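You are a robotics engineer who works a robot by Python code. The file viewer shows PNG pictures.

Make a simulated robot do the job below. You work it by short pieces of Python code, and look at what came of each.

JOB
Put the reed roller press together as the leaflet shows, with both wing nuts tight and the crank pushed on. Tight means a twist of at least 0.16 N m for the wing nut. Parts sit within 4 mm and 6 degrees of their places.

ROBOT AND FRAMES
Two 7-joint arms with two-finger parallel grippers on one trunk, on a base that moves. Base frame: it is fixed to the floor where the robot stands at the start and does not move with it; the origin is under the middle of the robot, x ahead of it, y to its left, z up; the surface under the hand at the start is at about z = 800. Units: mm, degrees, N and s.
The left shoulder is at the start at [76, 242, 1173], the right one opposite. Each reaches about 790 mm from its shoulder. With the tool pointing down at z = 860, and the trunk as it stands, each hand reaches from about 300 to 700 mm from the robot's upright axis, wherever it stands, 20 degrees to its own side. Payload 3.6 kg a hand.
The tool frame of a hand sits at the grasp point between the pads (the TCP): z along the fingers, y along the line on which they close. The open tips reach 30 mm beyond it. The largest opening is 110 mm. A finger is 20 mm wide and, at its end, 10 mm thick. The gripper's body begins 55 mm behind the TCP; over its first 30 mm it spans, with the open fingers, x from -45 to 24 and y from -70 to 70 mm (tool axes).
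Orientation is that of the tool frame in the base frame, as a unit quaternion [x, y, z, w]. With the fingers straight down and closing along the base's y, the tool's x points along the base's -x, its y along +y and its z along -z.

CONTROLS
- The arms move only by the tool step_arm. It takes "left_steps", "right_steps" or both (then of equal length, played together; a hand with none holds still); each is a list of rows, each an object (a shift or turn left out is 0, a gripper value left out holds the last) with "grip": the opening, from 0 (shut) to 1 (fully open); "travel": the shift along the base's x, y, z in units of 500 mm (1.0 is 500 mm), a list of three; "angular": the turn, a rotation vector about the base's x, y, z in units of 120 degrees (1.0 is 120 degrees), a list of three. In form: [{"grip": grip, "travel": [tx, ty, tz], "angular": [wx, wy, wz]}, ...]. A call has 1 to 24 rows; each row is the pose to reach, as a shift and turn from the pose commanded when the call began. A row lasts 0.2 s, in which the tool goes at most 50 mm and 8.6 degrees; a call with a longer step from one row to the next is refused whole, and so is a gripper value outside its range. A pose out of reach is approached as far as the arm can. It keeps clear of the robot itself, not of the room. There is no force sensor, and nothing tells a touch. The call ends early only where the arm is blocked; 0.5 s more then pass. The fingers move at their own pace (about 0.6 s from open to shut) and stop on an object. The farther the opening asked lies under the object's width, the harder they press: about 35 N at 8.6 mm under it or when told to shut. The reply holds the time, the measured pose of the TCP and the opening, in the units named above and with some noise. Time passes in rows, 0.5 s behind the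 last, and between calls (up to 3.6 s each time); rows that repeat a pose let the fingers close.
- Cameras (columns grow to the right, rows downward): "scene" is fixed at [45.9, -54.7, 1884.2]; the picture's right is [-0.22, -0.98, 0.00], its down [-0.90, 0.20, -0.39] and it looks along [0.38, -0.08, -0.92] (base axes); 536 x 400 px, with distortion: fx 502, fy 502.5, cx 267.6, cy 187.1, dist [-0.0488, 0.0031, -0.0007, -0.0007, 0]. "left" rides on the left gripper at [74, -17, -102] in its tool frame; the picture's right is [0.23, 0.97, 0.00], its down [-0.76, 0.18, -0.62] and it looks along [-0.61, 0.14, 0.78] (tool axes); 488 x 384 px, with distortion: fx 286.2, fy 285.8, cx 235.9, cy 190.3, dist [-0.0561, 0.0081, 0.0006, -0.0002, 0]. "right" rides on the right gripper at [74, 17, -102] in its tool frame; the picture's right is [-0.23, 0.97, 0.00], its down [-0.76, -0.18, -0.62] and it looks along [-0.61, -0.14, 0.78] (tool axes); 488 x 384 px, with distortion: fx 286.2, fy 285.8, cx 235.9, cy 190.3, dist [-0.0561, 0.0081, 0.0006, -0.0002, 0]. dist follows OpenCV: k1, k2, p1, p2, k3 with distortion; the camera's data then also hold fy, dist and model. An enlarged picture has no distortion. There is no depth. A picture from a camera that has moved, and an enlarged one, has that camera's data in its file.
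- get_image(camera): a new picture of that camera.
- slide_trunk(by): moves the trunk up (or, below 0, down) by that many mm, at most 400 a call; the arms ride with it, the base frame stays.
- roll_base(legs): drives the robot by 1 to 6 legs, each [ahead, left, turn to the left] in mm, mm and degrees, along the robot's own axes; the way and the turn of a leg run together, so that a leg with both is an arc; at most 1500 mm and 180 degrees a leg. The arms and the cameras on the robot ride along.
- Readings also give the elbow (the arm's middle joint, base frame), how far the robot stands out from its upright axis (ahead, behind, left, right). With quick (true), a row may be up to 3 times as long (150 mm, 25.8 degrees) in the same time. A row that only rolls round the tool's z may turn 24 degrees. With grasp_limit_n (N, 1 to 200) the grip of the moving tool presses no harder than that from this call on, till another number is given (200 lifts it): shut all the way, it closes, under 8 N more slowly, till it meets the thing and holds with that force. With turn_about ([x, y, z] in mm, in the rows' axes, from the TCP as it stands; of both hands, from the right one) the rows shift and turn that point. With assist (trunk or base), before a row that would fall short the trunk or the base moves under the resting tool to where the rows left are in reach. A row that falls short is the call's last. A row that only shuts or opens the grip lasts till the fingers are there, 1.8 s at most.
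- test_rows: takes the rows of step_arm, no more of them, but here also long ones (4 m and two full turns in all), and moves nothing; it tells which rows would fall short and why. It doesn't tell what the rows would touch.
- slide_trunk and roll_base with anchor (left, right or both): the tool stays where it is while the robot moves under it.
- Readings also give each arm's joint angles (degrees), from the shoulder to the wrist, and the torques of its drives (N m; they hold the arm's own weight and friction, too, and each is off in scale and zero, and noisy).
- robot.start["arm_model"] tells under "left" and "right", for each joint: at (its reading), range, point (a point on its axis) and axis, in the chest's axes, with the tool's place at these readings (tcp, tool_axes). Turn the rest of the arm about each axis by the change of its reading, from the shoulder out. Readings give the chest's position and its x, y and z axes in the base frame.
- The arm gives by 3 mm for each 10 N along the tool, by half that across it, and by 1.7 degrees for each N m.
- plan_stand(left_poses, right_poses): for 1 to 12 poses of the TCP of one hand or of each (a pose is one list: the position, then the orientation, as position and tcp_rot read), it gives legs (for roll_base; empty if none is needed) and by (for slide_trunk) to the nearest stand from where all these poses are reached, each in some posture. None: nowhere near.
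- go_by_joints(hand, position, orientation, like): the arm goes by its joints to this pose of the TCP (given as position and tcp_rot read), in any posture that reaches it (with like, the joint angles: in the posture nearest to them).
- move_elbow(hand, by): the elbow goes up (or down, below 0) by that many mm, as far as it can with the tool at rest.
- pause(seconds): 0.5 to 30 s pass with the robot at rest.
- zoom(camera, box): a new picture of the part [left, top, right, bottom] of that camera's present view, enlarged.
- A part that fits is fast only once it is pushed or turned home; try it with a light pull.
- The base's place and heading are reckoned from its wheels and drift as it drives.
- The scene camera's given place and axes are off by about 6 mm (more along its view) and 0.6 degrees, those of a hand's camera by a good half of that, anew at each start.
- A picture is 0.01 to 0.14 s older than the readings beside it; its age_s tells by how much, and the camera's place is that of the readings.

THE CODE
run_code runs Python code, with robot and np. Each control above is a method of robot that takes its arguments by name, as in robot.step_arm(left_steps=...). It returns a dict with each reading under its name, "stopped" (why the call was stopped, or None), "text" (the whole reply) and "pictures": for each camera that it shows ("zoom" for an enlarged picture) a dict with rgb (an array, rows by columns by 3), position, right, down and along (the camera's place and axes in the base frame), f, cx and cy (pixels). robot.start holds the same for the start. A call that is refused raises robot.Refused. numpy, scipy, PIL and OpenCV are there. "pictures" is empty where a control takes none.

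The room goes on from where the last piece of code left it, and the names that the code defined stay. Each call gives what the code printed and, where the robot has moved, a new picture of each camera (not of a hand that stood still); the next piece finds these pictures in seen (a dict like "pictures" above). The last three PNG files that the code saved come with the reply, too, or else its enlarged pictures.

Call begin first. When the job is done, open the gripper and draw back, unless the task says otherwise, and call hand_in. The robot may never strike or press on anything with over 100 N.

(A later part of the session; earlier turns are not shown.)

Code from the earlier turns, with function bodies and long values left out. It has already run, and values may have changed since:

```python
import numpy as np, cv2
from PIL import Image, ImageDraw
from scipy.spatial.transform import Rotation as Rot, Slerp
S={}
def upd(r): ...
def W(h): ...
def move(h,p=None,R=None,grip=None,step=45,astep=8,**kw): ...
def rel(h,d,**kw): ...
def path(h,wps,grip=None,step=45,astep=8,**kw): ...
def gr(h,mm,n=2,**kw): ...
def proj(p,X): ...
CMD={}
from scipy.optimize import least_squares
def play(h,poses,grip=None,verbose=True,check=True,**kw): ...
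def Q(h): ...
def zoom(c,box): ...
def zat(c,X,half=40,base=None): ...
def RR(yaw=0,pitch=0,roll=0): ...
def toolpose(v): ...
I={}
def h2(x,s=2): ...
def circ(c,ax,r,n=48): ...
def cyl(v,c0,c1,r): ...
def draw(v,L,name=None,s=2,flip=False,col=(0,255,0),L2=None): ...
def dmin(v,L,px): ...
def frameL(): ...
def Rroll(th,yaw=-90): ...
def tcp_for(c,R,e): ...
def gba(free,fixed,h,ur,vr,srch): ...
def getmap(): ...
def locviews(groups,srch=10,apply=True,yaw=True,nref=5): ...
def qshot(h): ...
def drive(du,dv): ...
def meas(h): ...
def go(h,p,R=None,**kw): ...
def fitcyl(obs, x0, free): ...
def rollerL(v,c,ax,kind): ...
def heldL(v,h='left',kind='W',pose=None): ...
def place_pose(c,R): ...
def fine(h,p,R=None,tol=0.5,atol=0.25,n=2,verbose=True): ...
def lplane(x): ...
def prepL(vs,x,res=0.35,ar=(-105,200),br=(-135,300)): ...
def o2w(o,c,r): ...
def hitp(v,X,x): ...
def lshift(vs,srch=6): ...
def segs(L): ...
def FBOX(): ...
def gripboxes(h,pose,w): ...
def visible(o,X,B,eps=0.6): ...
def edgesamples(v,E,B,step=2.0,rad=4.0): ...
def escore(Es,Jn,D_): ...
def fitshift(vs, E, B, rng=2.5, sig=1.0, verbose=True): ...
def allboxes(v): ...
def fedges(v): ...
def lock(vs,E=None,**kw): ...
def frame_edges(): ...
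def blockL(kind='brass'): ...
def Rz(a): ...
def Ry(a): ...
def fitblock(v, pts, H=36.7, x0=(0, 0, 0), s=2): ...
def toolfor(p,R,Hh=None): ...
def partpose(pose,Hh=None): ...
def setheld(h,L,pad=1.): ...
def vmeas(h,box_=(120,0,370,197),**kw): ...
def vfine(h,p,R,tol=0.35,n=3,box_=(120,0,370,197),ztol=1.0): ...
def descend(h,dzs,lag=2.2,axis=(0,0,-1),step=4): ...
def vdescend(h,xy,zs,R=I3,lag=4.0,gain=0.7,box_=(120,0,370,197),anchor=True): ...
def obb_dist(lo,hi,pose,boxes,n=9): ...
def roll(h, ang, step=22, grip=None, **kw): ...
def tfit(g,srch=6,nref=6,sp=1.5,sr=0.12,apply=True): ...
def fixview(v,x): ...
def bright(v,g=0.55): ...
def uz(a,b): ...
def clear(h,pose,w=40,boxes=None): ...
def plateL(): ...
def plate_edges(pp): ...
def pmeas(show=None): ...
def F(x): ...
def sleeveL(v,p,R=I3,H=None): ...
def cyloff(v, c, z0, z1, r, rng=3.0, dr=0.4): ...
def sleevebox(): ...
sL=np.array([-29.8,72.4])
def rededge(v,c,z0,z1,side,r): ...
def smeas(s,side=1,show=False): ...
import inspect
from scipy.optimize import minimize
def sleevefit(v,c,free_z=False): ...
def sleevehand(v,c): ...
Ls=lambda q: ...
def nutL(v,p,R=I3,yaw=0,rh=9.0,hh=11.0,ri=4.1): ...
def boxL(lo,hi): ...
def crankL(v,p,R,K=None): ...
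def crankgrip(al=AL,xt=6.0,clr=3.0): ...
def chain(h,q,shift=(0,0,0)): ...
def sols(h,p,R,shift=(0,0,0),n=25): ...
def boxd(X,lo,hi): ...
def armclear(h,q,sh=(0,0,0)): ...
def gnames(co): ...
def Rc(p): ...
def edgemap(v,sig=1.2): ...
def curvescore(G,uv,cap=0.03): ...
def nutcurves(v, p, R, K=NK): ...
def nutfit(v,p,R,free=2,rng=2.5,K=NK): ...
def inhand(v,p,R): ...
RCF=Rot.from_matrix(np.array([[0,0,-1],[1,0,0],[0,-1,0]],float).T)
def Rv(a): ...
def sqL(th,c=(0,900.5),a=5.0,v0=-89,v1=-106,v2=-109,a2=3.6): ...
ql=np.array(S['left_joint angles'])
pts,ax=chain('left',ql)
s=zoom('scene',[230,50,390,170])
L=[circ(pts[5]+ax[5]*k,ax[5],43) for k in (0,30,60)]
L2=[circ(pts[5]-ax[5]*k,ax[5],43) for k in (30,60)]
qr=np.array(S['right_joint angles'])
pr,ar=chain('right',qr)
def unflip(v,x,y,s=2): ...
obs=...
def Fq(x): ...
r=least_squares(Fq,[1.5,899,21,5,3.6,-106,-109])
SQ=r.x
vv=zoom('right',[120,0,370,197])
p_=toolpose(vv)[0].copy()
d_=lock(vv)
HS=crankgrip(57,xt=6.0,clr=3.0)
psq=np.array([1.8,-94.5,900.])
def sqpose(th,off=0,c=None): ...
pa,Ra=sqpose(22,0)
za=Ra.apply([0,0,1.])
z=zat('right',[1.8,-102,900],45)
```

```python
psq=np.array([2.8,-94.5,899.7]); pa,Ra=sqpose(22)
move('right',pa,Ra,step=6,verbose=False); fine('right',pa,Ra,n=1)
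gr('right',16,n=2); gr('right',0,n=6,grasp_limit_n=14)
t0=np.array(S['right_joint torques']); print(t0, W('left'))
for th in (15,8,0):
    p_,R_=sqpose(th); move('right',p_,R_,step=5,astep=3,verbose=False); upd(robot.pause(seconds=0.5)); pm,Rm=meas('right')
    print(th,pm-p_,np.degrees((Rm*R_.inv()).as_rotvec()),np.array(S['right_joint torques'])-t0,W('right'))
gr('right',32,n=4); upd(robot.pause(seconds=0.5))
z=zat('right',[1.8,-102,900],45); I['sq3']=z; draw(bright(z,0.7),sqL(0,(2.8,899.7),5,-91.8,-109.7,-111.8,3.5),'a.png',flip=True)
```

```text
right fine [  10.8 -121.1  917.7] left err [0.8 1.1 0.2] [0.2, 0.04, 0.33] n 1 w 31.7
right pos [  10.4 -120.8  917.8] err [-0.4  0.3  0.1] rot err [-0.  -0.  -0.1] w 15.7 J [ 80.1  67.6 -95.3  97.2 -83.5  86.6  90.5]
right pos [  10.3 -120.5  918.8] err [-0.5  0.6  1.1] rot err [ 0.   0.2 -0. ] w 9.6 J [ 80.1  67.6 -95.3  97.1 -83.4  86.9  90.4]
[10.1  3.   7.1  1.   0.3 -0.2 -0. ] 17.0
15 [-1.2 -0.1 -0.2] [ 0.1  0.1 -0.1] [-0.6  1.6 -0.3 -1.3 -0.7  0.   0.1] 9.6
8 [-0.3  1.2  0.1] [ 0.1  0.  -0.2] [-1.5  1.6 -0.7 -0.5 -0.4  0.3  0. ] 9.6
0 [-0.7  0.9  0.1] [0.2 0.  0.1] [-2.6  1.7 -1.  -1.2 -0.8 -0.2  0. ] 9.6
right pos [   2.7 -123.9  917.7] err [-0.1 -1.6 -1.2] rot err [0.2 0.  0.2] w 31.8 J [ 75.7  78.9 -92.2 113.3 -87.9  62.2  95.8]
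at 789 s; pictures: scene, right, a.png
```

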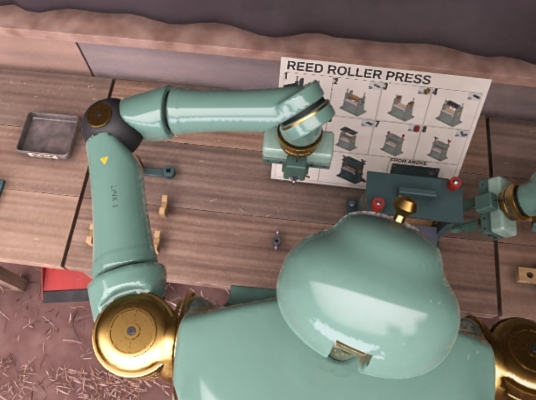

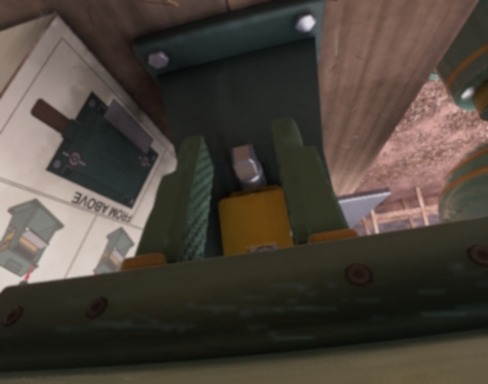

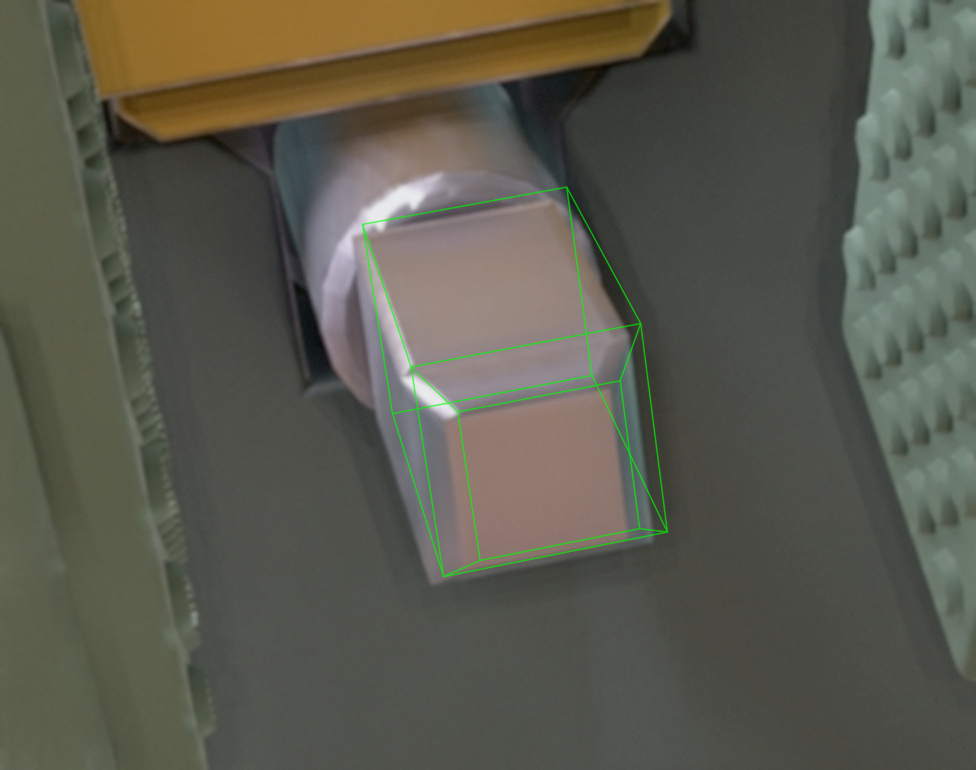

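```python
p_,R_=sqpose(0); za=R_.apply([0,0,1.])
move('right',p_-35*za,R_,step=12,grasp_limit_n=200,verbose=False)
path('right',[((-35,-185,1040),RR(90,30)),((-60,-180,1130),RR(88,28)),((-66,-100,1135),RR(85,30))])
gr('right',110,n=1)
pt,Rt=toolfor(np.r_[sL,1025+26],Rz(180)); print(pt)
path('left',[((-20,130,1095),Rt),(pt,Rt)]); fine('left',pt,Rt,n=1)
v=zat('left',[sL[0],sL[1],1018],50); z=zat('right',[sL[0],sL[1],1035],55); I['nl1']=v; I['nr1']=z
def scene_n(q,s,pp): return cyl(q,np.r_[s,1016.4],np.r_[s,1025],3.9)+sleeveL(q,np.r_[s,997.3])+nutL(q,*pp,0,rh=8.8,hh=10)
pp=partpose(toolpose(v)); draw(v,scene_n(v,sL,pp),'a.png'); draw(bright(z,0.7),scene_n(z,sL,pp),'b.png',flip=True)
```

```text
right pos [ -62.7 -104.3 1132.8] err [ 3.3 -4.3 -2.2] rot err [-0.2 -0.1 -0.1] w 31.8 J [ 95.   89.5 -67.8 134.3 -87.2  95.9 114.9]
right pos [ -62.2 -103.7 1132. ] err [ 3.8 -3.7 -3. ] rot err [-0.1  0.  -0.1] w 110.0 J [ 94.9  89.7 -67.8 134.3 -87.2  95.7 114.8]
[ -29.5   72.2 1083.4]
left pos [ -28.3   68.8 1080.5] err [ 1.2 -3.4 -2.9] rot err [ 0.1  0.1 -0. ] w 17.0 J [  98.9   -6.3  -80.7   92.2 -130.3  122.9   54.6]
left fine [ -30.6   72.1 1084.6] left err [-1.1 -0.1  1.2] [0.04, 0.08, -0.02] n 1 w 17.0
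at 797 s; pictures: scene, right, left, a.png, b.png
```

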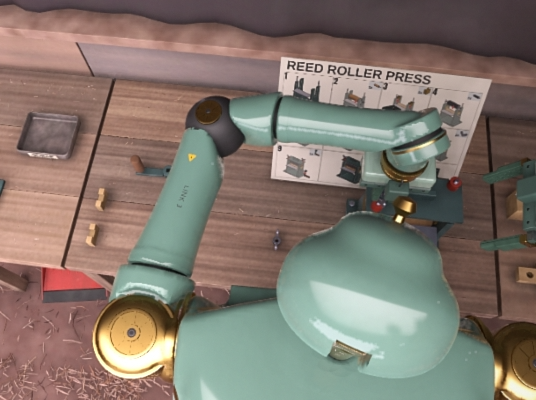

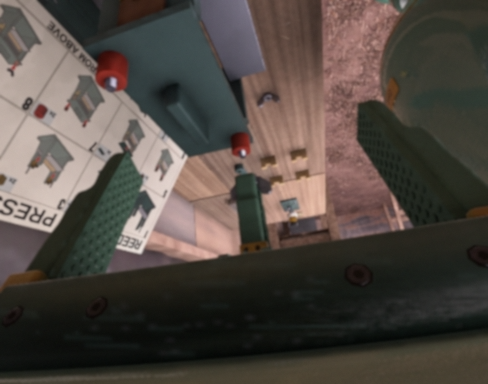

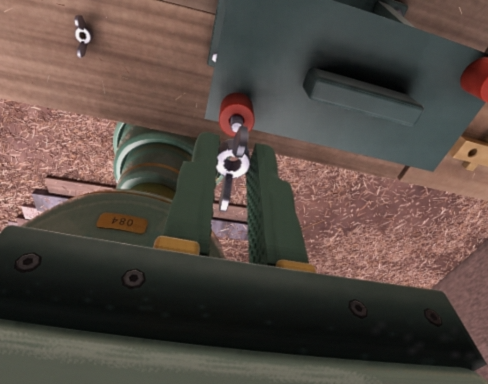

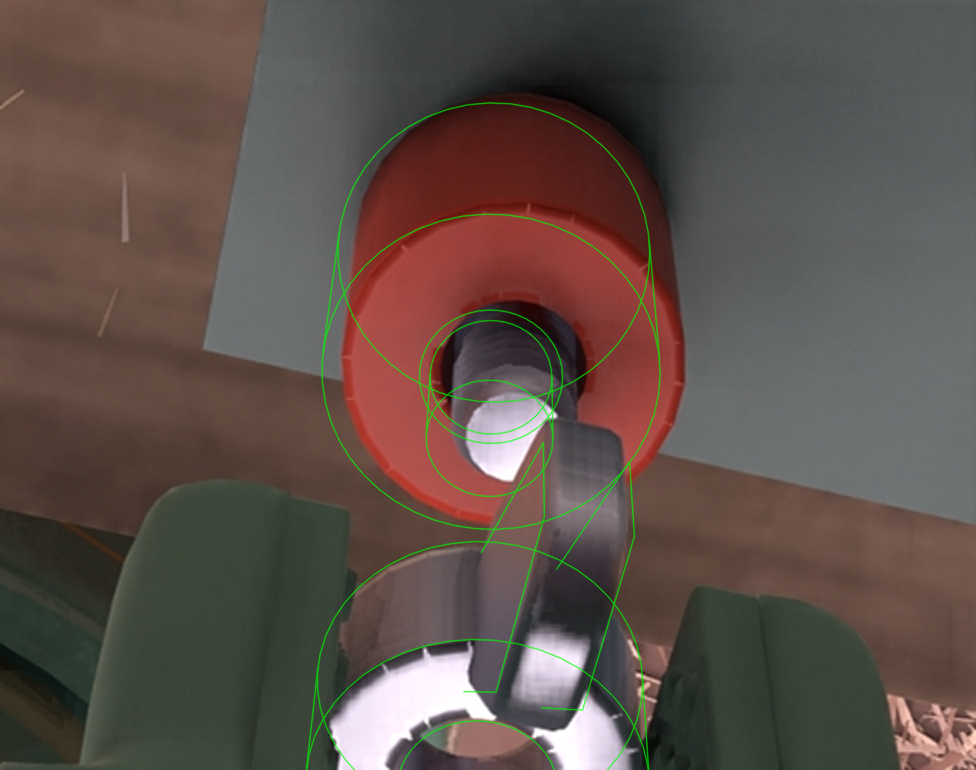

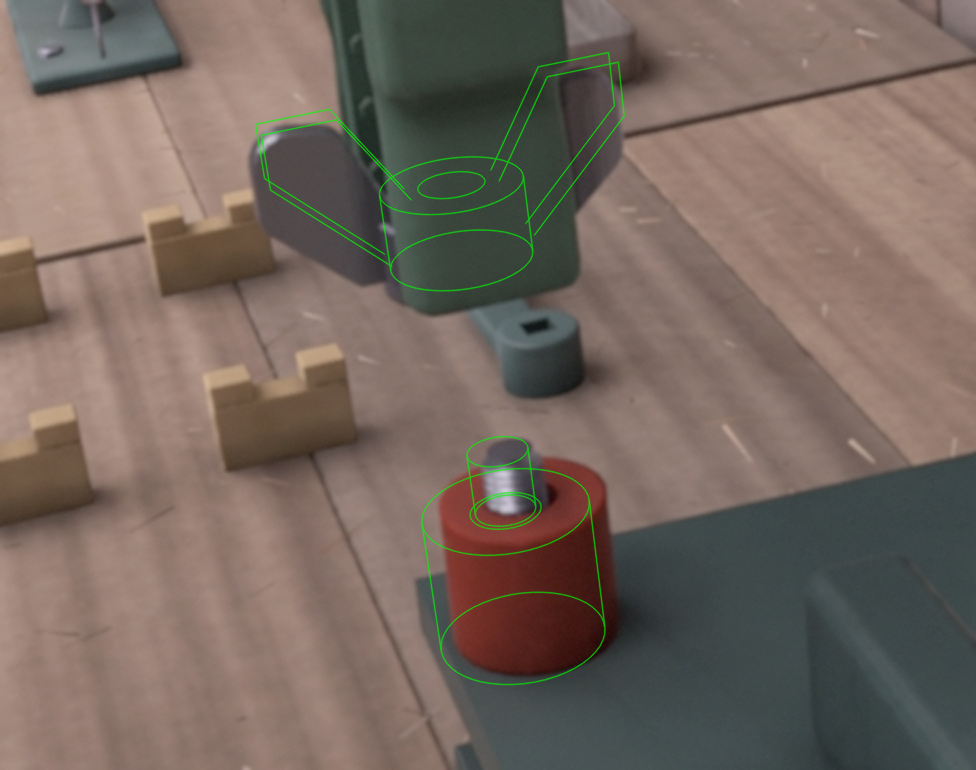

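```python
ZS=998.0
def slvcurves(v,p,low=True):
    cam=v['position']-p; az=np.degrees(np.arctan2(cam[1],cam[0]))
    def arc(r,z,a0,a1,n=30): a=np.radians(np.linspace(a0,a1,n)); return p+np.c_[r*np.cos(a),r*np.sin(a),np.full(n,z)]
    out=[arc(10.7,0.1,az-85,az+85,40),arc(10.7,18.9,az-70,az+70,30)]
    for s in (1,-1):
        a=np.radians(az+s*84); out.append(p+np.c_[np.full(12,10.8*np.cos(a)),np.full(12,10.8*np.sin(a)),np.linspace(0,12,12)])
    return out
def genfit(v,p,curves,rng=3.0,free=2):
    p=np.array(p,float); d=p-v['position']; a=np.r_[d[:2],0]/np.linalg.norm(d[:2]); B=np.array([[-a[1],a[0],0],a,d/np.linalg.norm(d)])
    def sc(x,G): return np.concatenate([curvescore(G,np.array(proj(v,c))) for c in curves(v,p+np.array(x)@B[:len(x)])]).mean()
    G=edgemap(v,2.0); gs=np.arange(-rng,rng+.01,0.3); x=max(((a_,b_) for a_ in gs for b_ in gs),key=lambda x:sc(x,G))
    G=edgemap(v,1.2); x=np.r_[x,0][:free]
    r=minimize(lambda x:-sc(x,G),x,method='Nelder-Mead',options=dict(initial_simplex=x+np.vstack([np.zeros(free),np.diag([.2,.2,1.5][:free])]),xatol=0.01,fatol=1e-4))
    return p+r.x@B[:free],-r.fun,B
def tipcurves(v,p):
    cam=v['position']-p; az=np.degrees(np.arctan2(cam[1],cam[0])); a=np.radians(np.linspace(0,360,40))
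    out=[p+np.c_[2.95*np.cos(a),2.95*np.sin(a),np.zeros(40)]]
    for s in (1,-1):
        a=np.radians(az+s*88); out.append(p+np.c_[np.full(10,3.9*np.cos(a)),np.full(10,3.9*np.sin(a)),np.linspace(-7,-1.2,10)])
    return out
def look_n(s,tip=True):
    upd(robot.pause(seconds=0.6)); v=zat('left',[s[0],s[1],1012],42); pose=toolpose(v)
    q,sc_,B=genfit(v,np.r_[s,ZS],slvcurves); t,st_,_=genfit(v,np.r_[q[:2],1025],tipcurves,rng=1.5) if tip else (q,0,0)
    ax0=pose[0]+pose[1].apply([0,0,1.])*(pose[0][2]-1025)
    print('J7 %.0f'%S['left_joint angles'][6],'tool',pose[0].round(2).tolist(),'sleeve',q[:2].round(2).tolist(),'tip',t[:2].round(2).tolist(),'sc %.2f %.2f'%(sc_,st_),'lat dir',B[0][:2].round(2).tolist(),'tip-axis lat/along %.2f %.2f'%((t-ax0)@B[0],(t-ax0)@B[1]),'slv %.2f %.2f'%((q-ax0)@B[0],(q-ax0)@B[1]))
    return v,q,t,B,ax0
rel('left',[0.8,-1.2,4],verbose=False)
M_=[look_n(sL)]; print(S['left_joint angles'])
roll('left',90); M_.append(look_n(sL)); print(S['left_joint angles'])
roll('left',-180); M_.append(look_n(sL)); print(S['left_joint angles'])
v,q,t,B,_=M_[-1]; draw(v,slvcurves(v,q)+tipcurves(v,t),'a.png')
z=zat('right',[sL[0],sL[1],1038],55); pp=partpose(toolpose(v)); draw(bright(z,0.7),scene_n(z,t[:2],pp),'b.png',flip=True)
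```

```text
J7 54 tool [-28.72, 73.32, 1088.43] sleeve [-27.92, 71.84] tip [-28.75, 71.53] sc 2.35 3.16 lat dir [0.22, -0.98] tip-axis lat/along 1.71 0.28 slv 1.59 -0.60
[99.7, -5.6, -80.1, 92.9, -129.8, 123.5, 54.4]
J7 -30 tool [-27.89, 72.51, 1088.78] sleeve [-27.47, 71.59] tip [-28.03, 71.49] sc 2.55 3.34 lat dir [-0.97, -0.23] tip-axis lat/along 0.21 -1.10 slv -0.36 -1.14
[107.6, -5.0, -87.8, 92.4, -115.3, 110.8, -30.1]
J7 138 tool [-28.81, 72.8, 1090.62] sleeve [-27.84, 70.68] tip [-28.71, 71.51] sc 2.10 1.97 lat dir [0.98, 0.19] tip-axis lat/along -0.06 1.52 slv 0.63 2.49
[95.1, -6.8, -75.5, 92.7, -140.0, 132.6, 138.3]
at 803 s; pictures: scene, left, a.png, b.png
```

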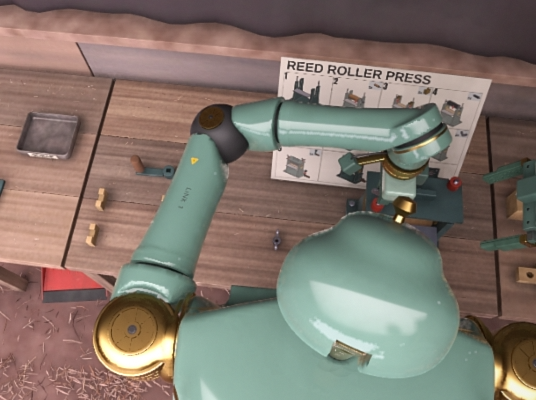

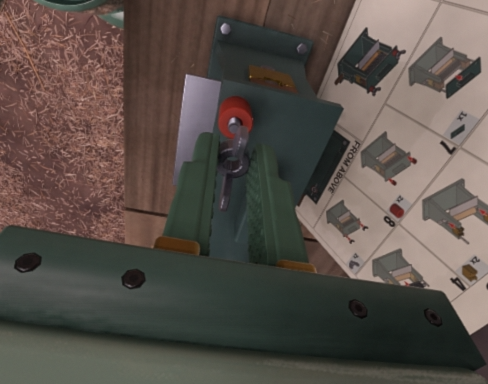

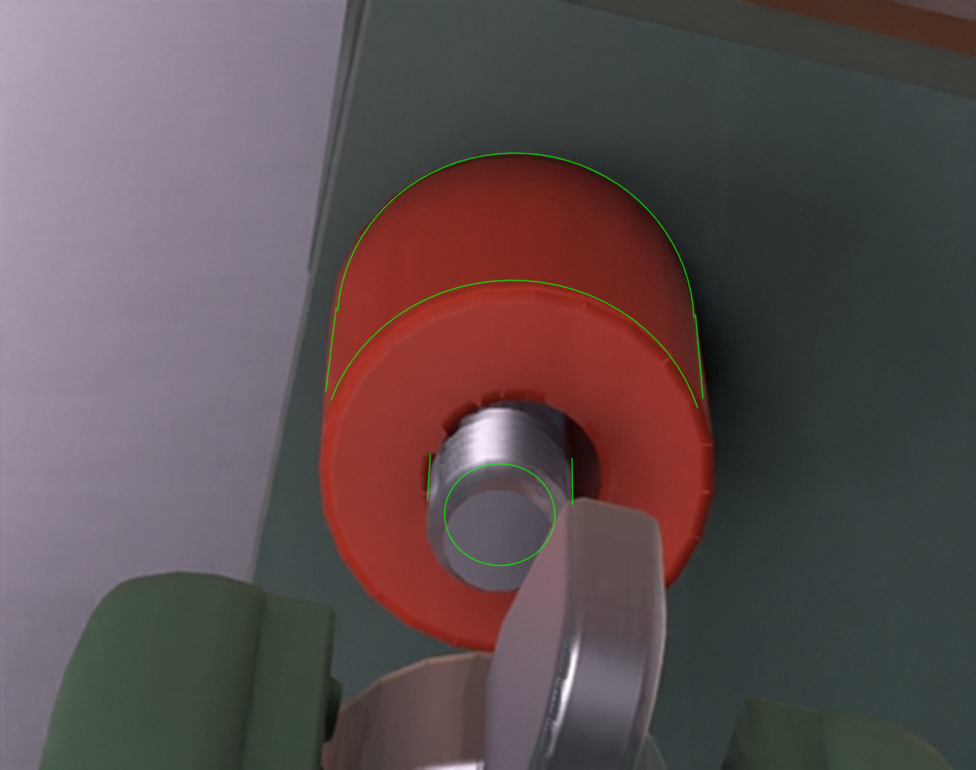

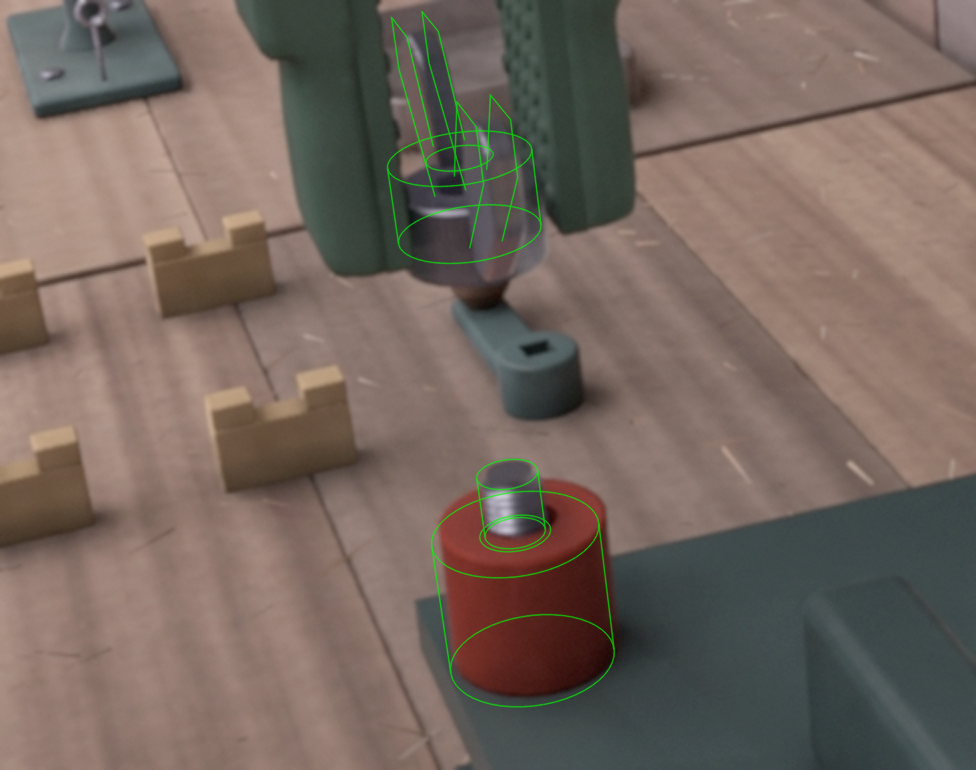

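```python
sLt=np.array([-28.4,71.2]); dsl=np.array([0.7,0.15,0])
R270=RR(270)
def hubcurves(v,p):
    cam=v['position']-p; az=np.degrees(np.arctan2(cam[1],cam[0]))
    def arc(r,z,a0,a1,n=30): a=np.radians(np.linspace(a0,a1,n)); return p+np.c_[r*np.cos(a),r*np.sin(a),np.full(n,z)]
    return [arc(8.7,0.1,az-55,az+85,40),arc(8.6,9.8,az-55,az-5,12),arc(8.6,9.8,az+50,az+80,8)]
def slvcurves2(v,p):
    cam=v['position']-p; az=np.degrees(np.arctan2(cam[1],cam[0]))
    def arc(r,z,a0,a1,n=30): a=np.radians(np.linspace(a0,a1,n)); return p+np.c_[r*np.cos(a),r*np.sin(a),np.full(n,z)]
    out=[arc(10.7,0.1,az-85,az+85,40),arc(10.6,19.0,az-120,az+120,40)]
    for s in (1,-1):
        a=np.radians(az+s*88); out.append(p+np.c_[np.full(16,10.8*np.cos(a)),np.full(16,10.8*np.sin(a)),np.linspace(0,18,16)])
    return out
def nmeas(s,dsl,show=True,nutp=None):
    upd(robot.pause(seconds=0.7)); v=zat('left',[s[0],s[1],1012],42); pp=partpose(toolpose(v)); z=zat('right',[s[0],s[1],1022],40)
    ps=np.r_[s,ZS]+dsl
    qa,s1,B1=genfit(v,ps,slvcurves); qb,s2,B2=genfit(z,ps,slvcurves2); qn,s3,B3=genfit(z,pp[0],hubcurves,rng=6)
    def perp(d): a=np.cross([0,0,1.],d); a/=np.linalg.norm(a); return np.array([a,np.cross(d,a)])
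    P1,P2=perp(B1[2]),perp(B2[2]); P3=perp(B3[2])
    A=np.vstack([P1,P3]); b=np.r_[-P1@(qa-ps),P3@(qn-pp[0])-P2@(qb-ps)]
    d,res,_,_=np.linalg.lstsq(A,b,rcond=None); e=pp[0]+d-np.r_[s,1025]
    print('read',(pp[0]-np.r_[s,1025]).round(2).tolist(),'seen',e.round(2).tolist(),'res',(A@d-b).round(2).tolist(),'sc %.2f %.2f %.2f'%(s1,s2,s3),'T',S['left_joint torques'])
    if show:
        draw(v,slvcurves(v,qa),'a.png',s=1); draw(bright(z,0.7),slvcurves2(z,qb)+hubcurves(z,qn),'b.png',flip=True)
    return e
move('left',np.r_[sLt+[0.1,0.3],1025+32.4+3+7],R270,step=8)
e=nmeas(sLt,dsl)
```

```text
left pos [ -28.6   74.3 1068.7] err [-0.3  2.8  1.3] rot err [ 0.3 -0.1 -0.1] w 17.0 J [  92.5   -6.4  -77.2   93.6 -141.6  130.8  139.7]
read [0.43, 3.08, 11.6] seen [1.11, 1.33, 8.43] res [0.02, 0.01, 0.02, -0.0] sc 2.01 2.48 2.88 T [13.87, -1.14, 8.27, 0.62, 0.01, -0.12, -0.06]
at 805 s; pictures: scene, left, a.png, b.png
```

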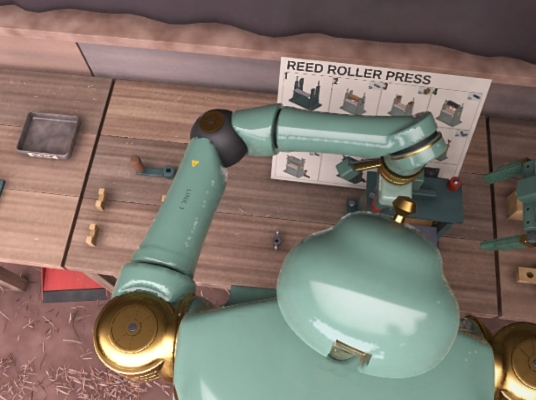

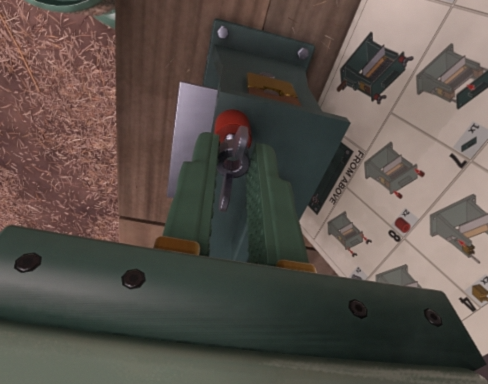

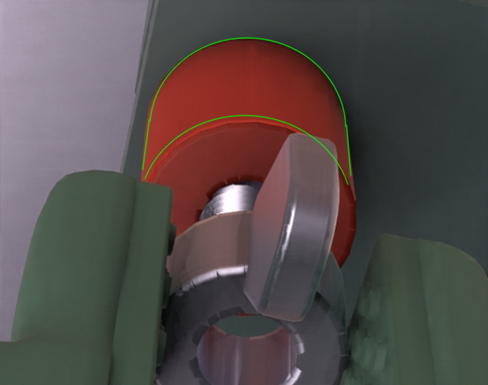

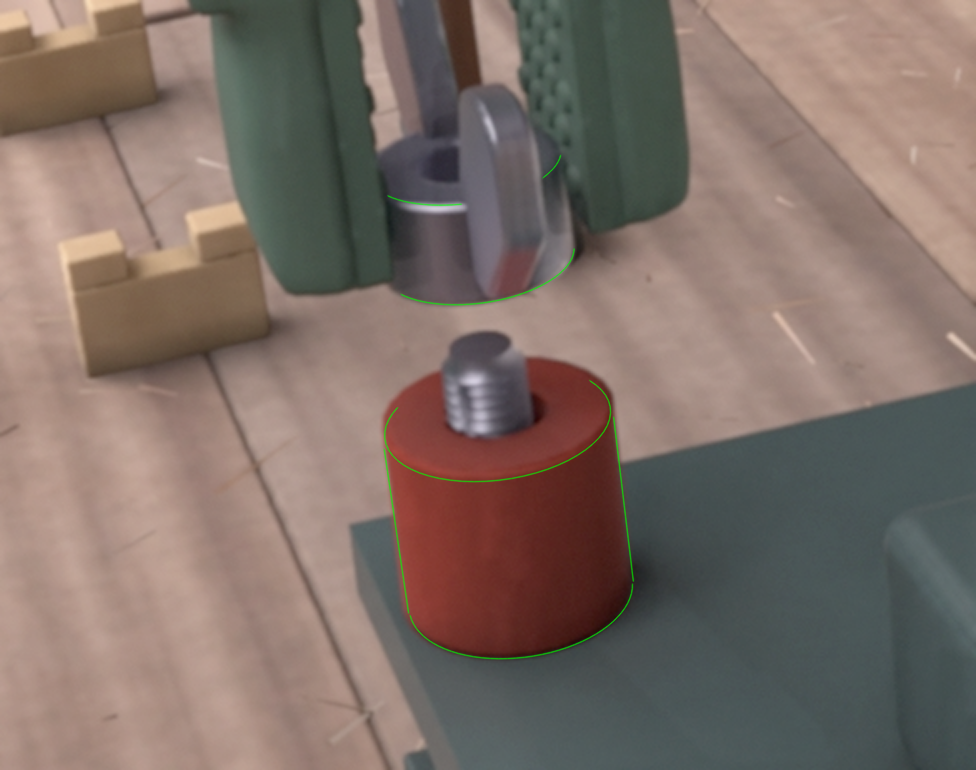

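```python
for i in range(4):
    tgt=3.0 if i==0 else 2.0
    rel('left',np.r_[-e[:2]*(0.6 if i==0 else 0.45),(tgt-e[2])*0.8],verbose=False)
    e=nmeas(sLt,dsl)
    if np.linalg.norm(e[:2])<0.5 and e[2]<3.2: break
```

```text
read [-0.16, 1.78, 5.29] seen [0.64, 0.63, 3.0] res [-0.17, -0.06, -0.18, 0.03] sc 2.04 2.56 2.52 T [13.44, -1.79, 9.08, 1.07, -0.03, -0.05, -0.02]
read [-0.16, 1.78, 5.39] seen [0.57, 0.62, 3.03] res [-0.19, -0.07, -0.2, 0.04] sc 2.07 2.59 2.49 T [14.25, -1.18, 8.6, 1.02, -0.02, -0.11, -0.01]
read [0.01, 1.12, 3.42] seen [-0.01, 0.2, 1.21] res [-0.26, -0.1, -0.27, 0.05] sc 2.09 2.61 2.42 T [13.95, -1.17, 8.5, 0.99, 0.0, -0.08, -0.04]
at 808 s; pictures: scene, left, a.png, b.png
```

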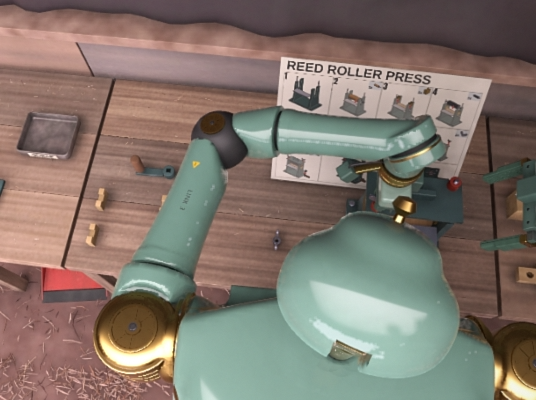

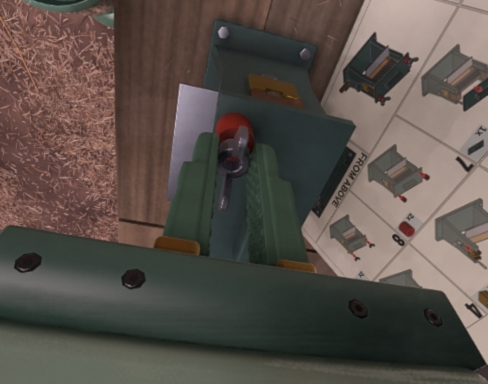

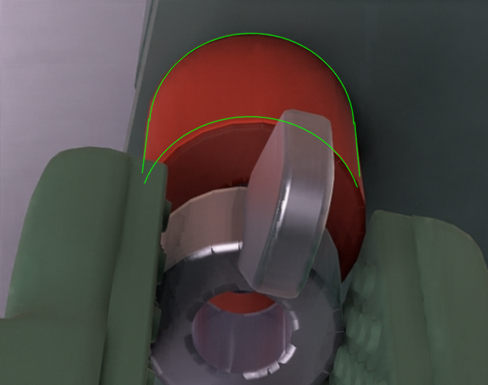

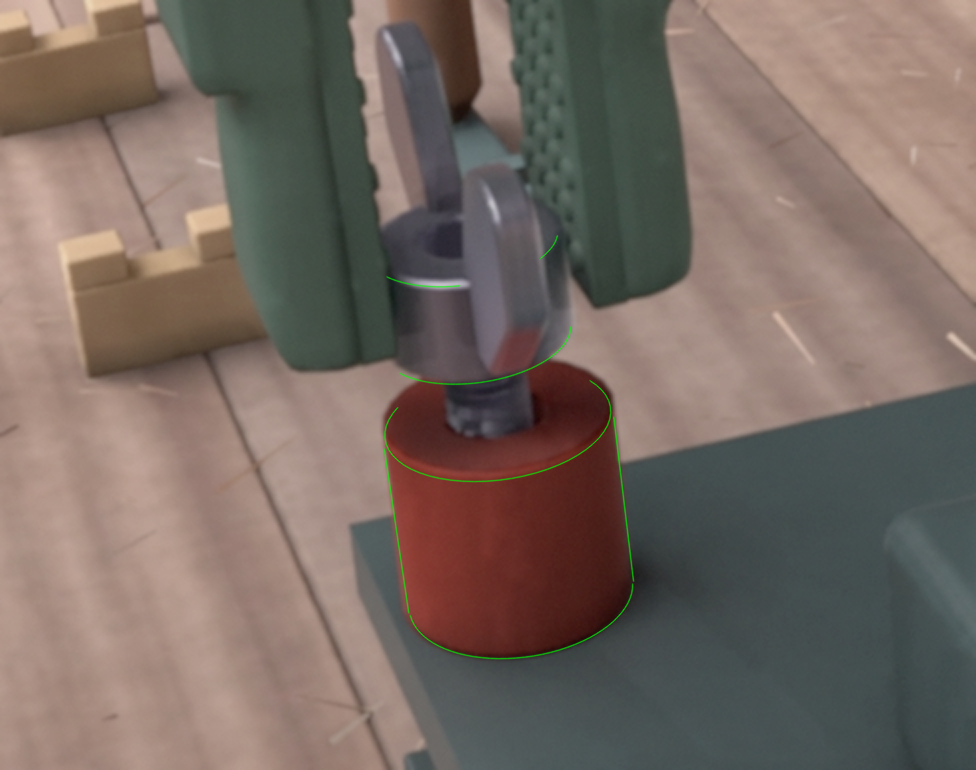

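```python
for i in range(4):
    rel('left',np.r_[-e[:2]*0.3,-1.3],verbose=False); e=nmeas(sLt,dsl); print('   cmd',CMD['left'][0],'read',meas('left')[0], 'lag',(meas('left')[0]-CMD['left'][0])[2].round(2))
    if (meas('left')[0]-CMD['left'][0])[2]>1.2: break
```

```text
read [0.47, 0.86, 2.92] seen [0.39, -0.05, 0.73] res [-0.29, -0.11, -0.31, 0.06] sc 2.06 2.63 2.54 T [13.98, -1.39, 8.52, 0.7, -0.04, -0.02, -0.02]
   cmd [ -29.5   70.1 1060.1] read [ -27.8   72.2 1060.3] lag 0.2
read [-1.49, 1.62, 1.61] seen [-0.15, 0.45, -0.81] res [-0.25, -0.1, -0.26, 0.05] sc 2.03 2.66 2.79 T [14.17, -1.47, 8.43, 1.42, -0.04, -0.05, -0.04]
   cmd [ -29.6   70.1 1058.8] read [ -29.7   72.9 1059. ] lag 0.18
read [-0.81, 1.52, 0.25] seen [0.1, -0.07, -2.36] res [-0.19, -0.07, -0.2, 0.04] sc 2.03 2.70 3.16 T [13.89, -1.42, 9.25, 1.61, 0.05, -0.16, -0.03]
   cmd [ -29.6   70.  1057.5] read [ -29.    72.8 1057.7] lag 0.12
read [-0.85, 1.46, 0.27] seen [0.09, -0.08, -2.34] res [-0.17, -0.07, -0.18, 0.03] sc 2.04 2.70 3.22 T [13.42, -0.99, 8.37, 0.87, -0.22, -0.33, -0.02]
   cmd [ -29.6   70.  1056.2] read [ -29.    72.8 1057.7] lag 1.45
at 813 s; pictures: scene, left, a.png, b.png
```

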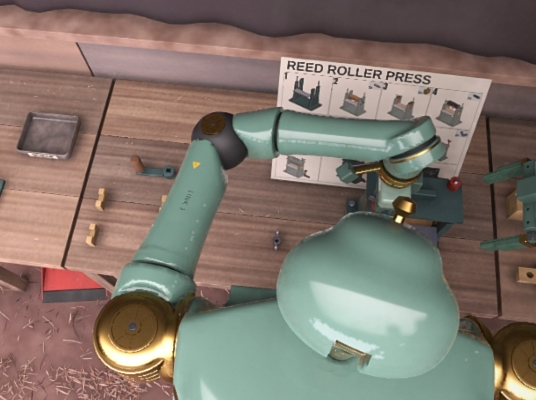

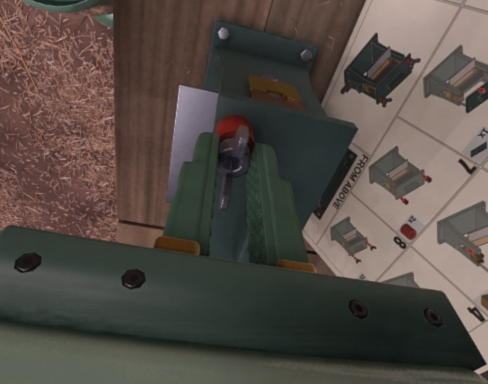

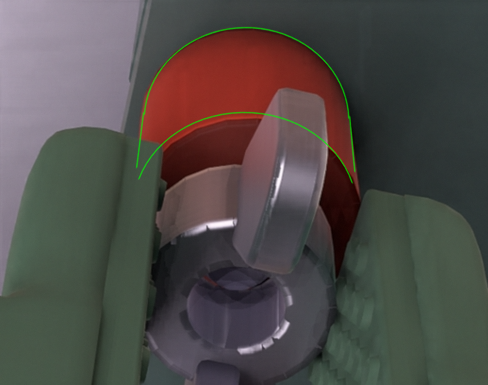

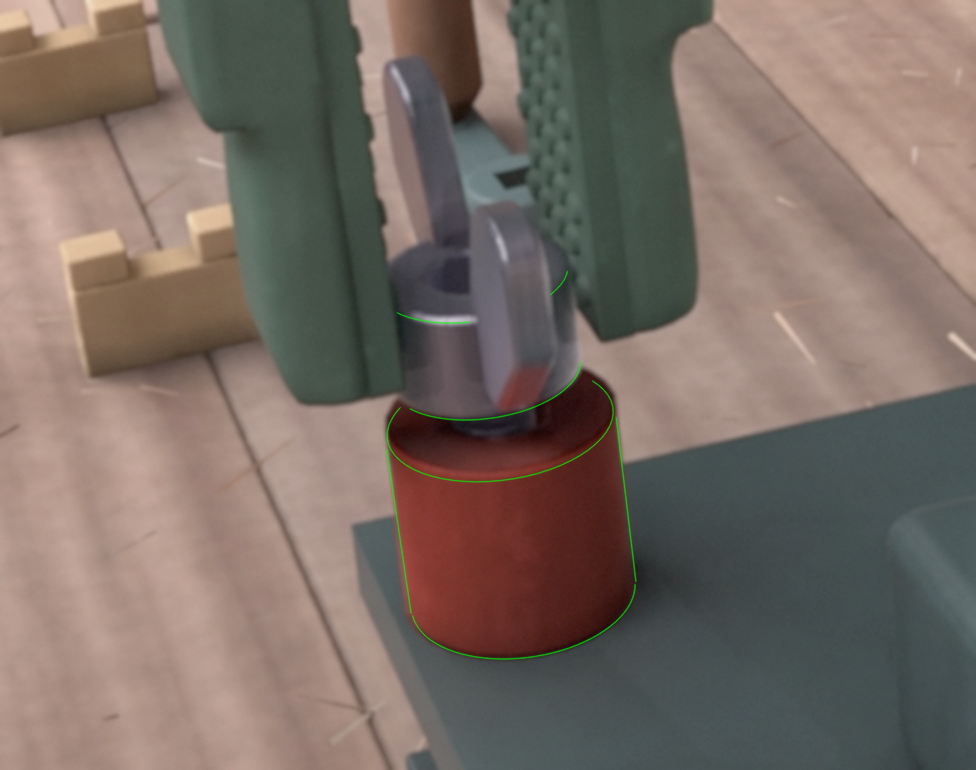

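```python
def t7(n=3):
    T=[]
    for i in range(n):
        r=upd(robot.get_image(camera='left')) if False else upd(robot.pause(seconds=0.5)); T.append(S['left_joint torques'])
    return np.mean(T,0)
def turn(ang,pitch=1.4,dz=0.0,n=1,per=8.0):
    p,R=CMD['left']; k=int(np.ceil(abs(ang)/per))
    poses=[(p+[0,0,(-pitch*ang/360+dz)*(i+1)/k],R*Rot.from_euler('z',ang*(i+1)/k,degrees=True)) for i in range(k)]
    r=play('left',poses,verbose=False); Tm=np.array(S['left_joint torques']); T=t7(n); pm,Rm=meas('left'); c=CMD['left']
    lag=np.degrees((c[1].inv()*Rm).as_rotvec())
    print('J7 %6.1f'%S['left_joint angles'][6],'pos',pm.round(1).tolist(),'d',(pm-c[0]).round(1).tolist(),'rotlag',lag.round(1).tolist(),'T7 %.2f/%.2f'%(Tm[6],T[6]),'T',T[:6].round(1).tolist(),'w',W('left'),r['stopped'] if r and r.get('stopped') else '')
    return T[6],lag[2]
for i in range(4):
    a,b=turn(45)
    if abs(a)>0.25: break
z=zat('right',[sLt[0],sLt[1],1022],40); Image.fromarray(cv2.resize(bright(z,0.7)['rgb'][::-1,::-1],None,fx=2,fy=2)).save('b.png')
pp=partpose(meas('left')); v=zat('left',pp[0]+[0,0,8],42); draw(v,nutL(v,*pp,0,rh=8.8,hh=10),'a.png',s=1)
```

```text
J7  101.4 pos [-27.6, 73.2, 1057.8] d [2.0, 3.2, 1.7] rotlag [-0.1, 0.0, -0.2] T7 -0.10/0.02 T [12.8, -1.8, 8.5, 1.5, 0.4, 0.0] w 17.0 
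J7   60.2 pos [-27.9, 71.8, 1057.1] d [1.7, 1.8, 1.2] rotlag [-0.2, 0.4, 0.0] T7 -0.08/-0.06 T [12.9, -0.8, 8.1, 1.6, 0.8, 0.5] w 17.0 
J7   18.6 pos [-27.4, 71.2, 1057.0] d [2.3, 1.2, 1.3] rotlag [-0.2, 0.6, -0.3] T7 -0.11/-0.09 T [12.7, 1.0, 7.4, 1.0, 1.0, 1.4] w 17.0 
J7  -25.4 pos [-29.6, 70.1, 1057.6] d [0.1, 0.1, 2.1] rotlag [-0.0, 0.5, 0.3] T7 -0.04/-0.07 T [12.9, 2.0, 7.0, 0.1, 0.6, 1.2] w 17.0
at 821 s; pictures: scene, left, b.png, a.png
```

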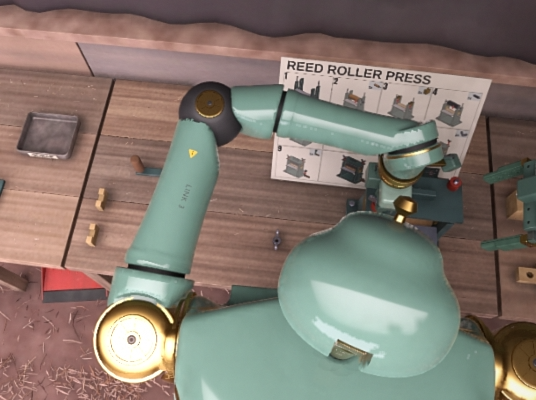

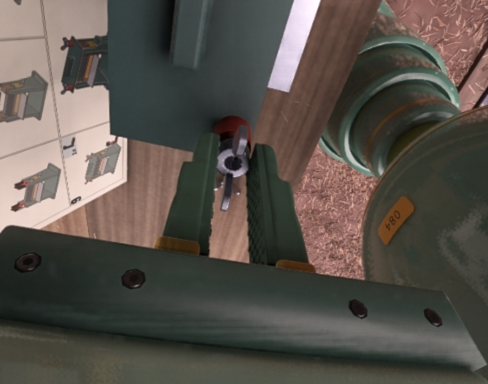

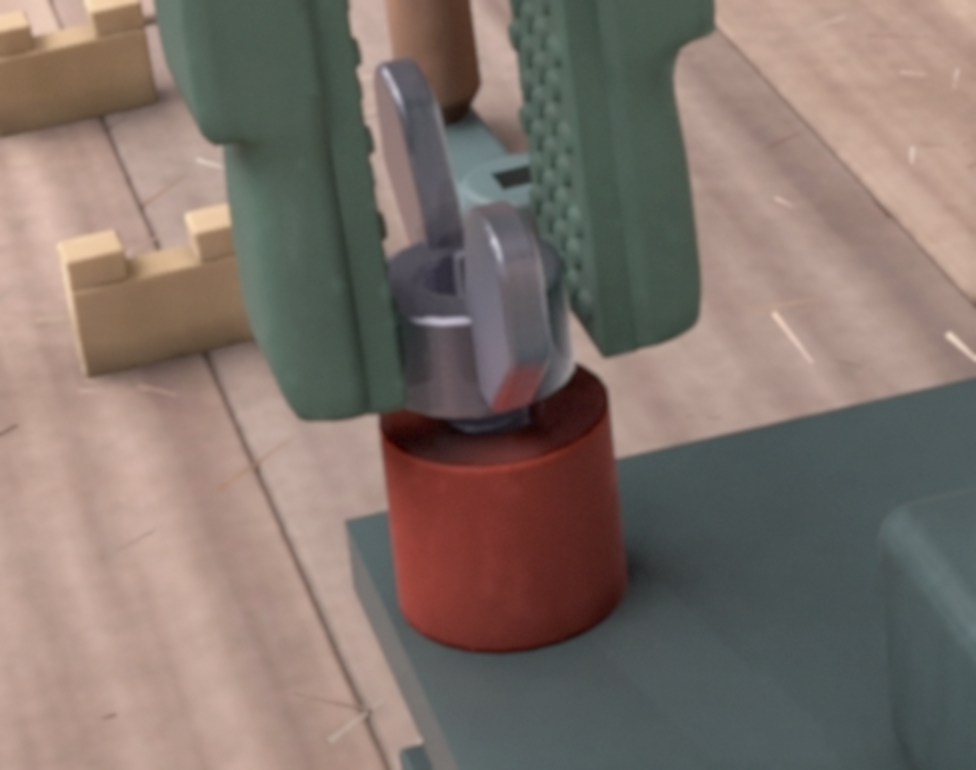

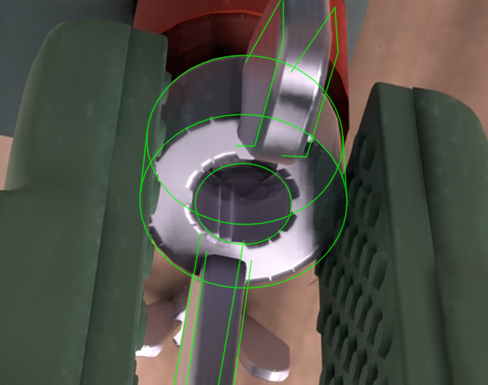

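```python
def turn(ang,pitch=1.25,dz=0.0,n=1,per=8.0,off=(0,0),dxy=(0,0)):
    p,R=CMD['left']; k=int(np.ceil(abs(ang)/per)); o=np.array([off[0],off[1],0.]); c0=p+R.apply(o); poses=[]
    for i in range(k):
        f_=(i+1)/k; Ri=R*Rot.from_euler('z',ang*f_,degrees=True); poses.append((c0-Ri.apply(o)+np.array([dxy[0],dxy[1],-pitch*ang/360+dz])*f_,Ri))
    r=play('left',poses,verbose=False); Tm=np.array(S['left_joint torques']); T=t7(n); pm,Rm=meas('left'); c=CMD['left']
    lag=np.degrees((c[1].inv()*Rm).as_rotvec())
    print('J7 %6.1f'%S['left_joint angles'][6],'pos',pm.round(1).tolist(),'d',(pm-c[0]).round(1).tolist(),'rotlag',lag.round(1).tolist(),'T7 %.2f/%.2f'%(Tm[6],T[6]),'T',T[:6].round(1).tolist(),'w',W('left'),r['stopped'] if r and r.get('stopped') else '')
    return T[6],lag[2]
rel('left',[0,-2.0,0],verbose=False); print(t7(2).round(2), meas('left')[0], np.degrees((CMD['left'][1].inv()*meas('left')[1]).as_rotvec()))
for i in range(3):
    a,b=turn(45,off=(-1.0,0))
    if abs(a)>0.25: break
z=zat('right',[sLt[0],sLt[1],1022],40); Image.fromarray(cv2.resize(bright(z,0.7)['rgb'][::-1,::-1],None,fx=2,fy=2)).save('b.png')
pp=partpose(meas('left')); v=zat('left',pp[0]+[0,0,8],42); draw(v,nutL(v,*pp,0,rh=8.8,hh=10),'a.png',s=1)
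```

```text
[12.9 -0.4  8.   0.3  0.9  0.3 -0. ] [ -28.8   70.1 1057.4] [0.1 0.1 0.3]
J7  -68.8 pos [-29.1, 70.7, 1056.7] d [1.2, 2.5, 1.4] rotlag [0.1, -0.0, -0.1] T7 -0.10/0.01 T [11.8, 0.2, 7.2, 0.2, 0.3, -0.2] w 17.0 
J7 -113.3 pos [-30.0, 71.5, 1056.6] d [0.6, 2.5, 1.3] rotlag [0.1, 0.1, 0.1] T7 -0.08/-0.04 T [12.0, 0.8, 8.1, -0.3, 0.4, -0.3] w 17.0 
J7 -157.8 pos [-29.3, 72.0, 1056.7] d [1.0, 2.3, 1.6] rotlag [-0.2, 0.1, -0.1] T7 -0.10/-0.04 T [12.1, 0.3, 7.8, -0.6, 0.5, -0.2] w 17.0
at 828 s; pictures: scene, left, b.png, a.png
```

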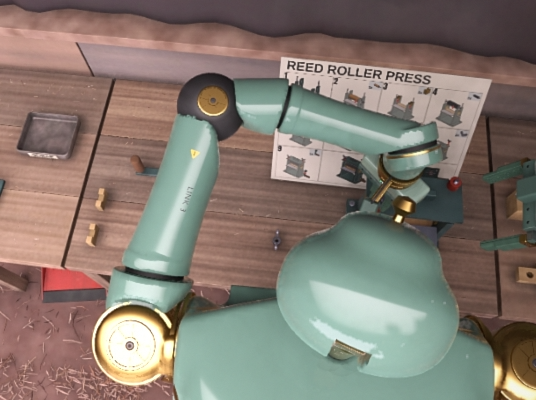

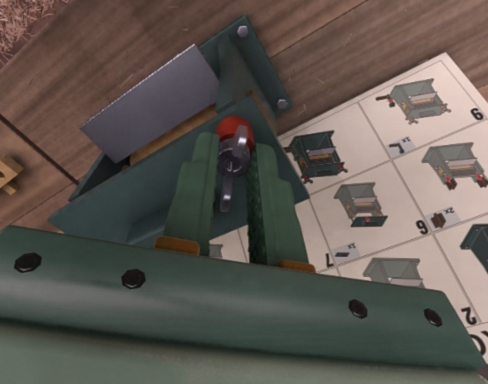

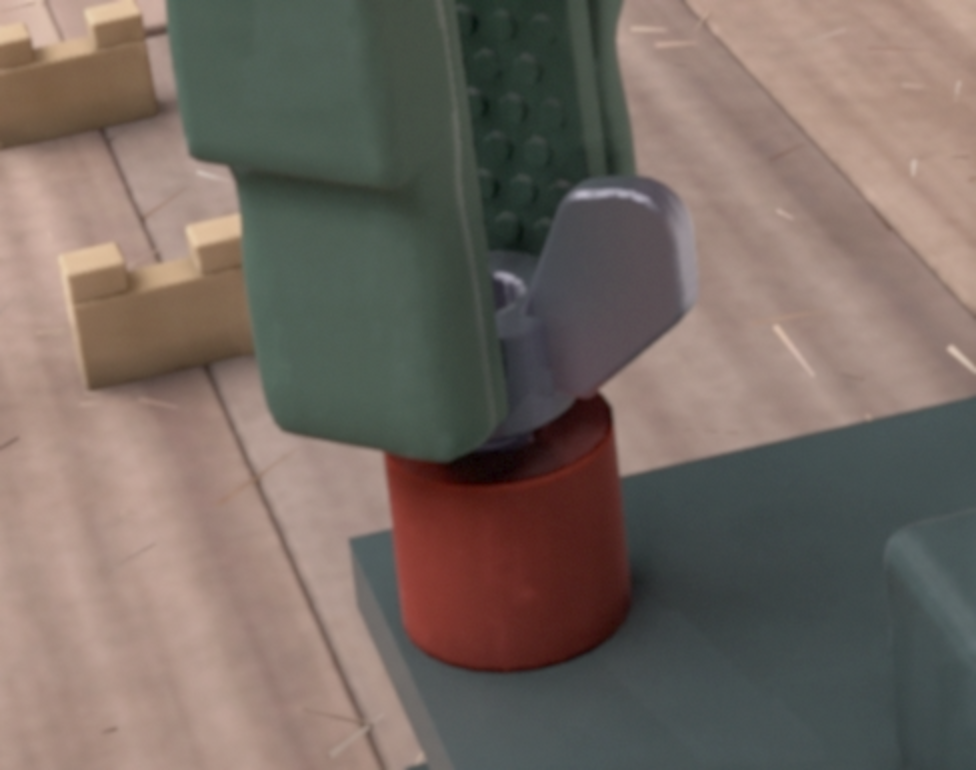

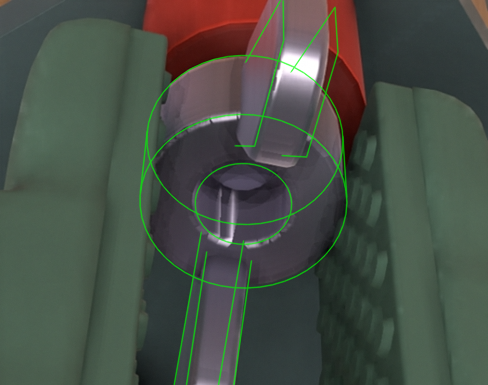

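```python
p0=meas('left')[0]; T0=t7(2)
rel('left',[0,0,1.5],verbose=False); T1=t7(1); p1=meas('left')[0]
rel('left',[0,0,2.0],verbose=False); T2_=t7(1); p2=meas('left')[0]
print(p0,p1,p2); print(T0.round(2),T1.round(2),T2_.round(2))
rel('left',[0,0,-2.0],verbose=False)
```

```text
[ -29.3   72.  1056.7] [ -29.3   72.  1056.7] [ -29.7   72.6 1056.1]
[11.6  0.6  7.5 -0.4  0.5 -0.1 -0. ] [12.8  1.4  8.2 -0.7  0.4 -0.1 -0.1] [13.8  2.6  9.6 -1.3  0.5  0.4 -0.1]
at 832 s; pictures: scene
```

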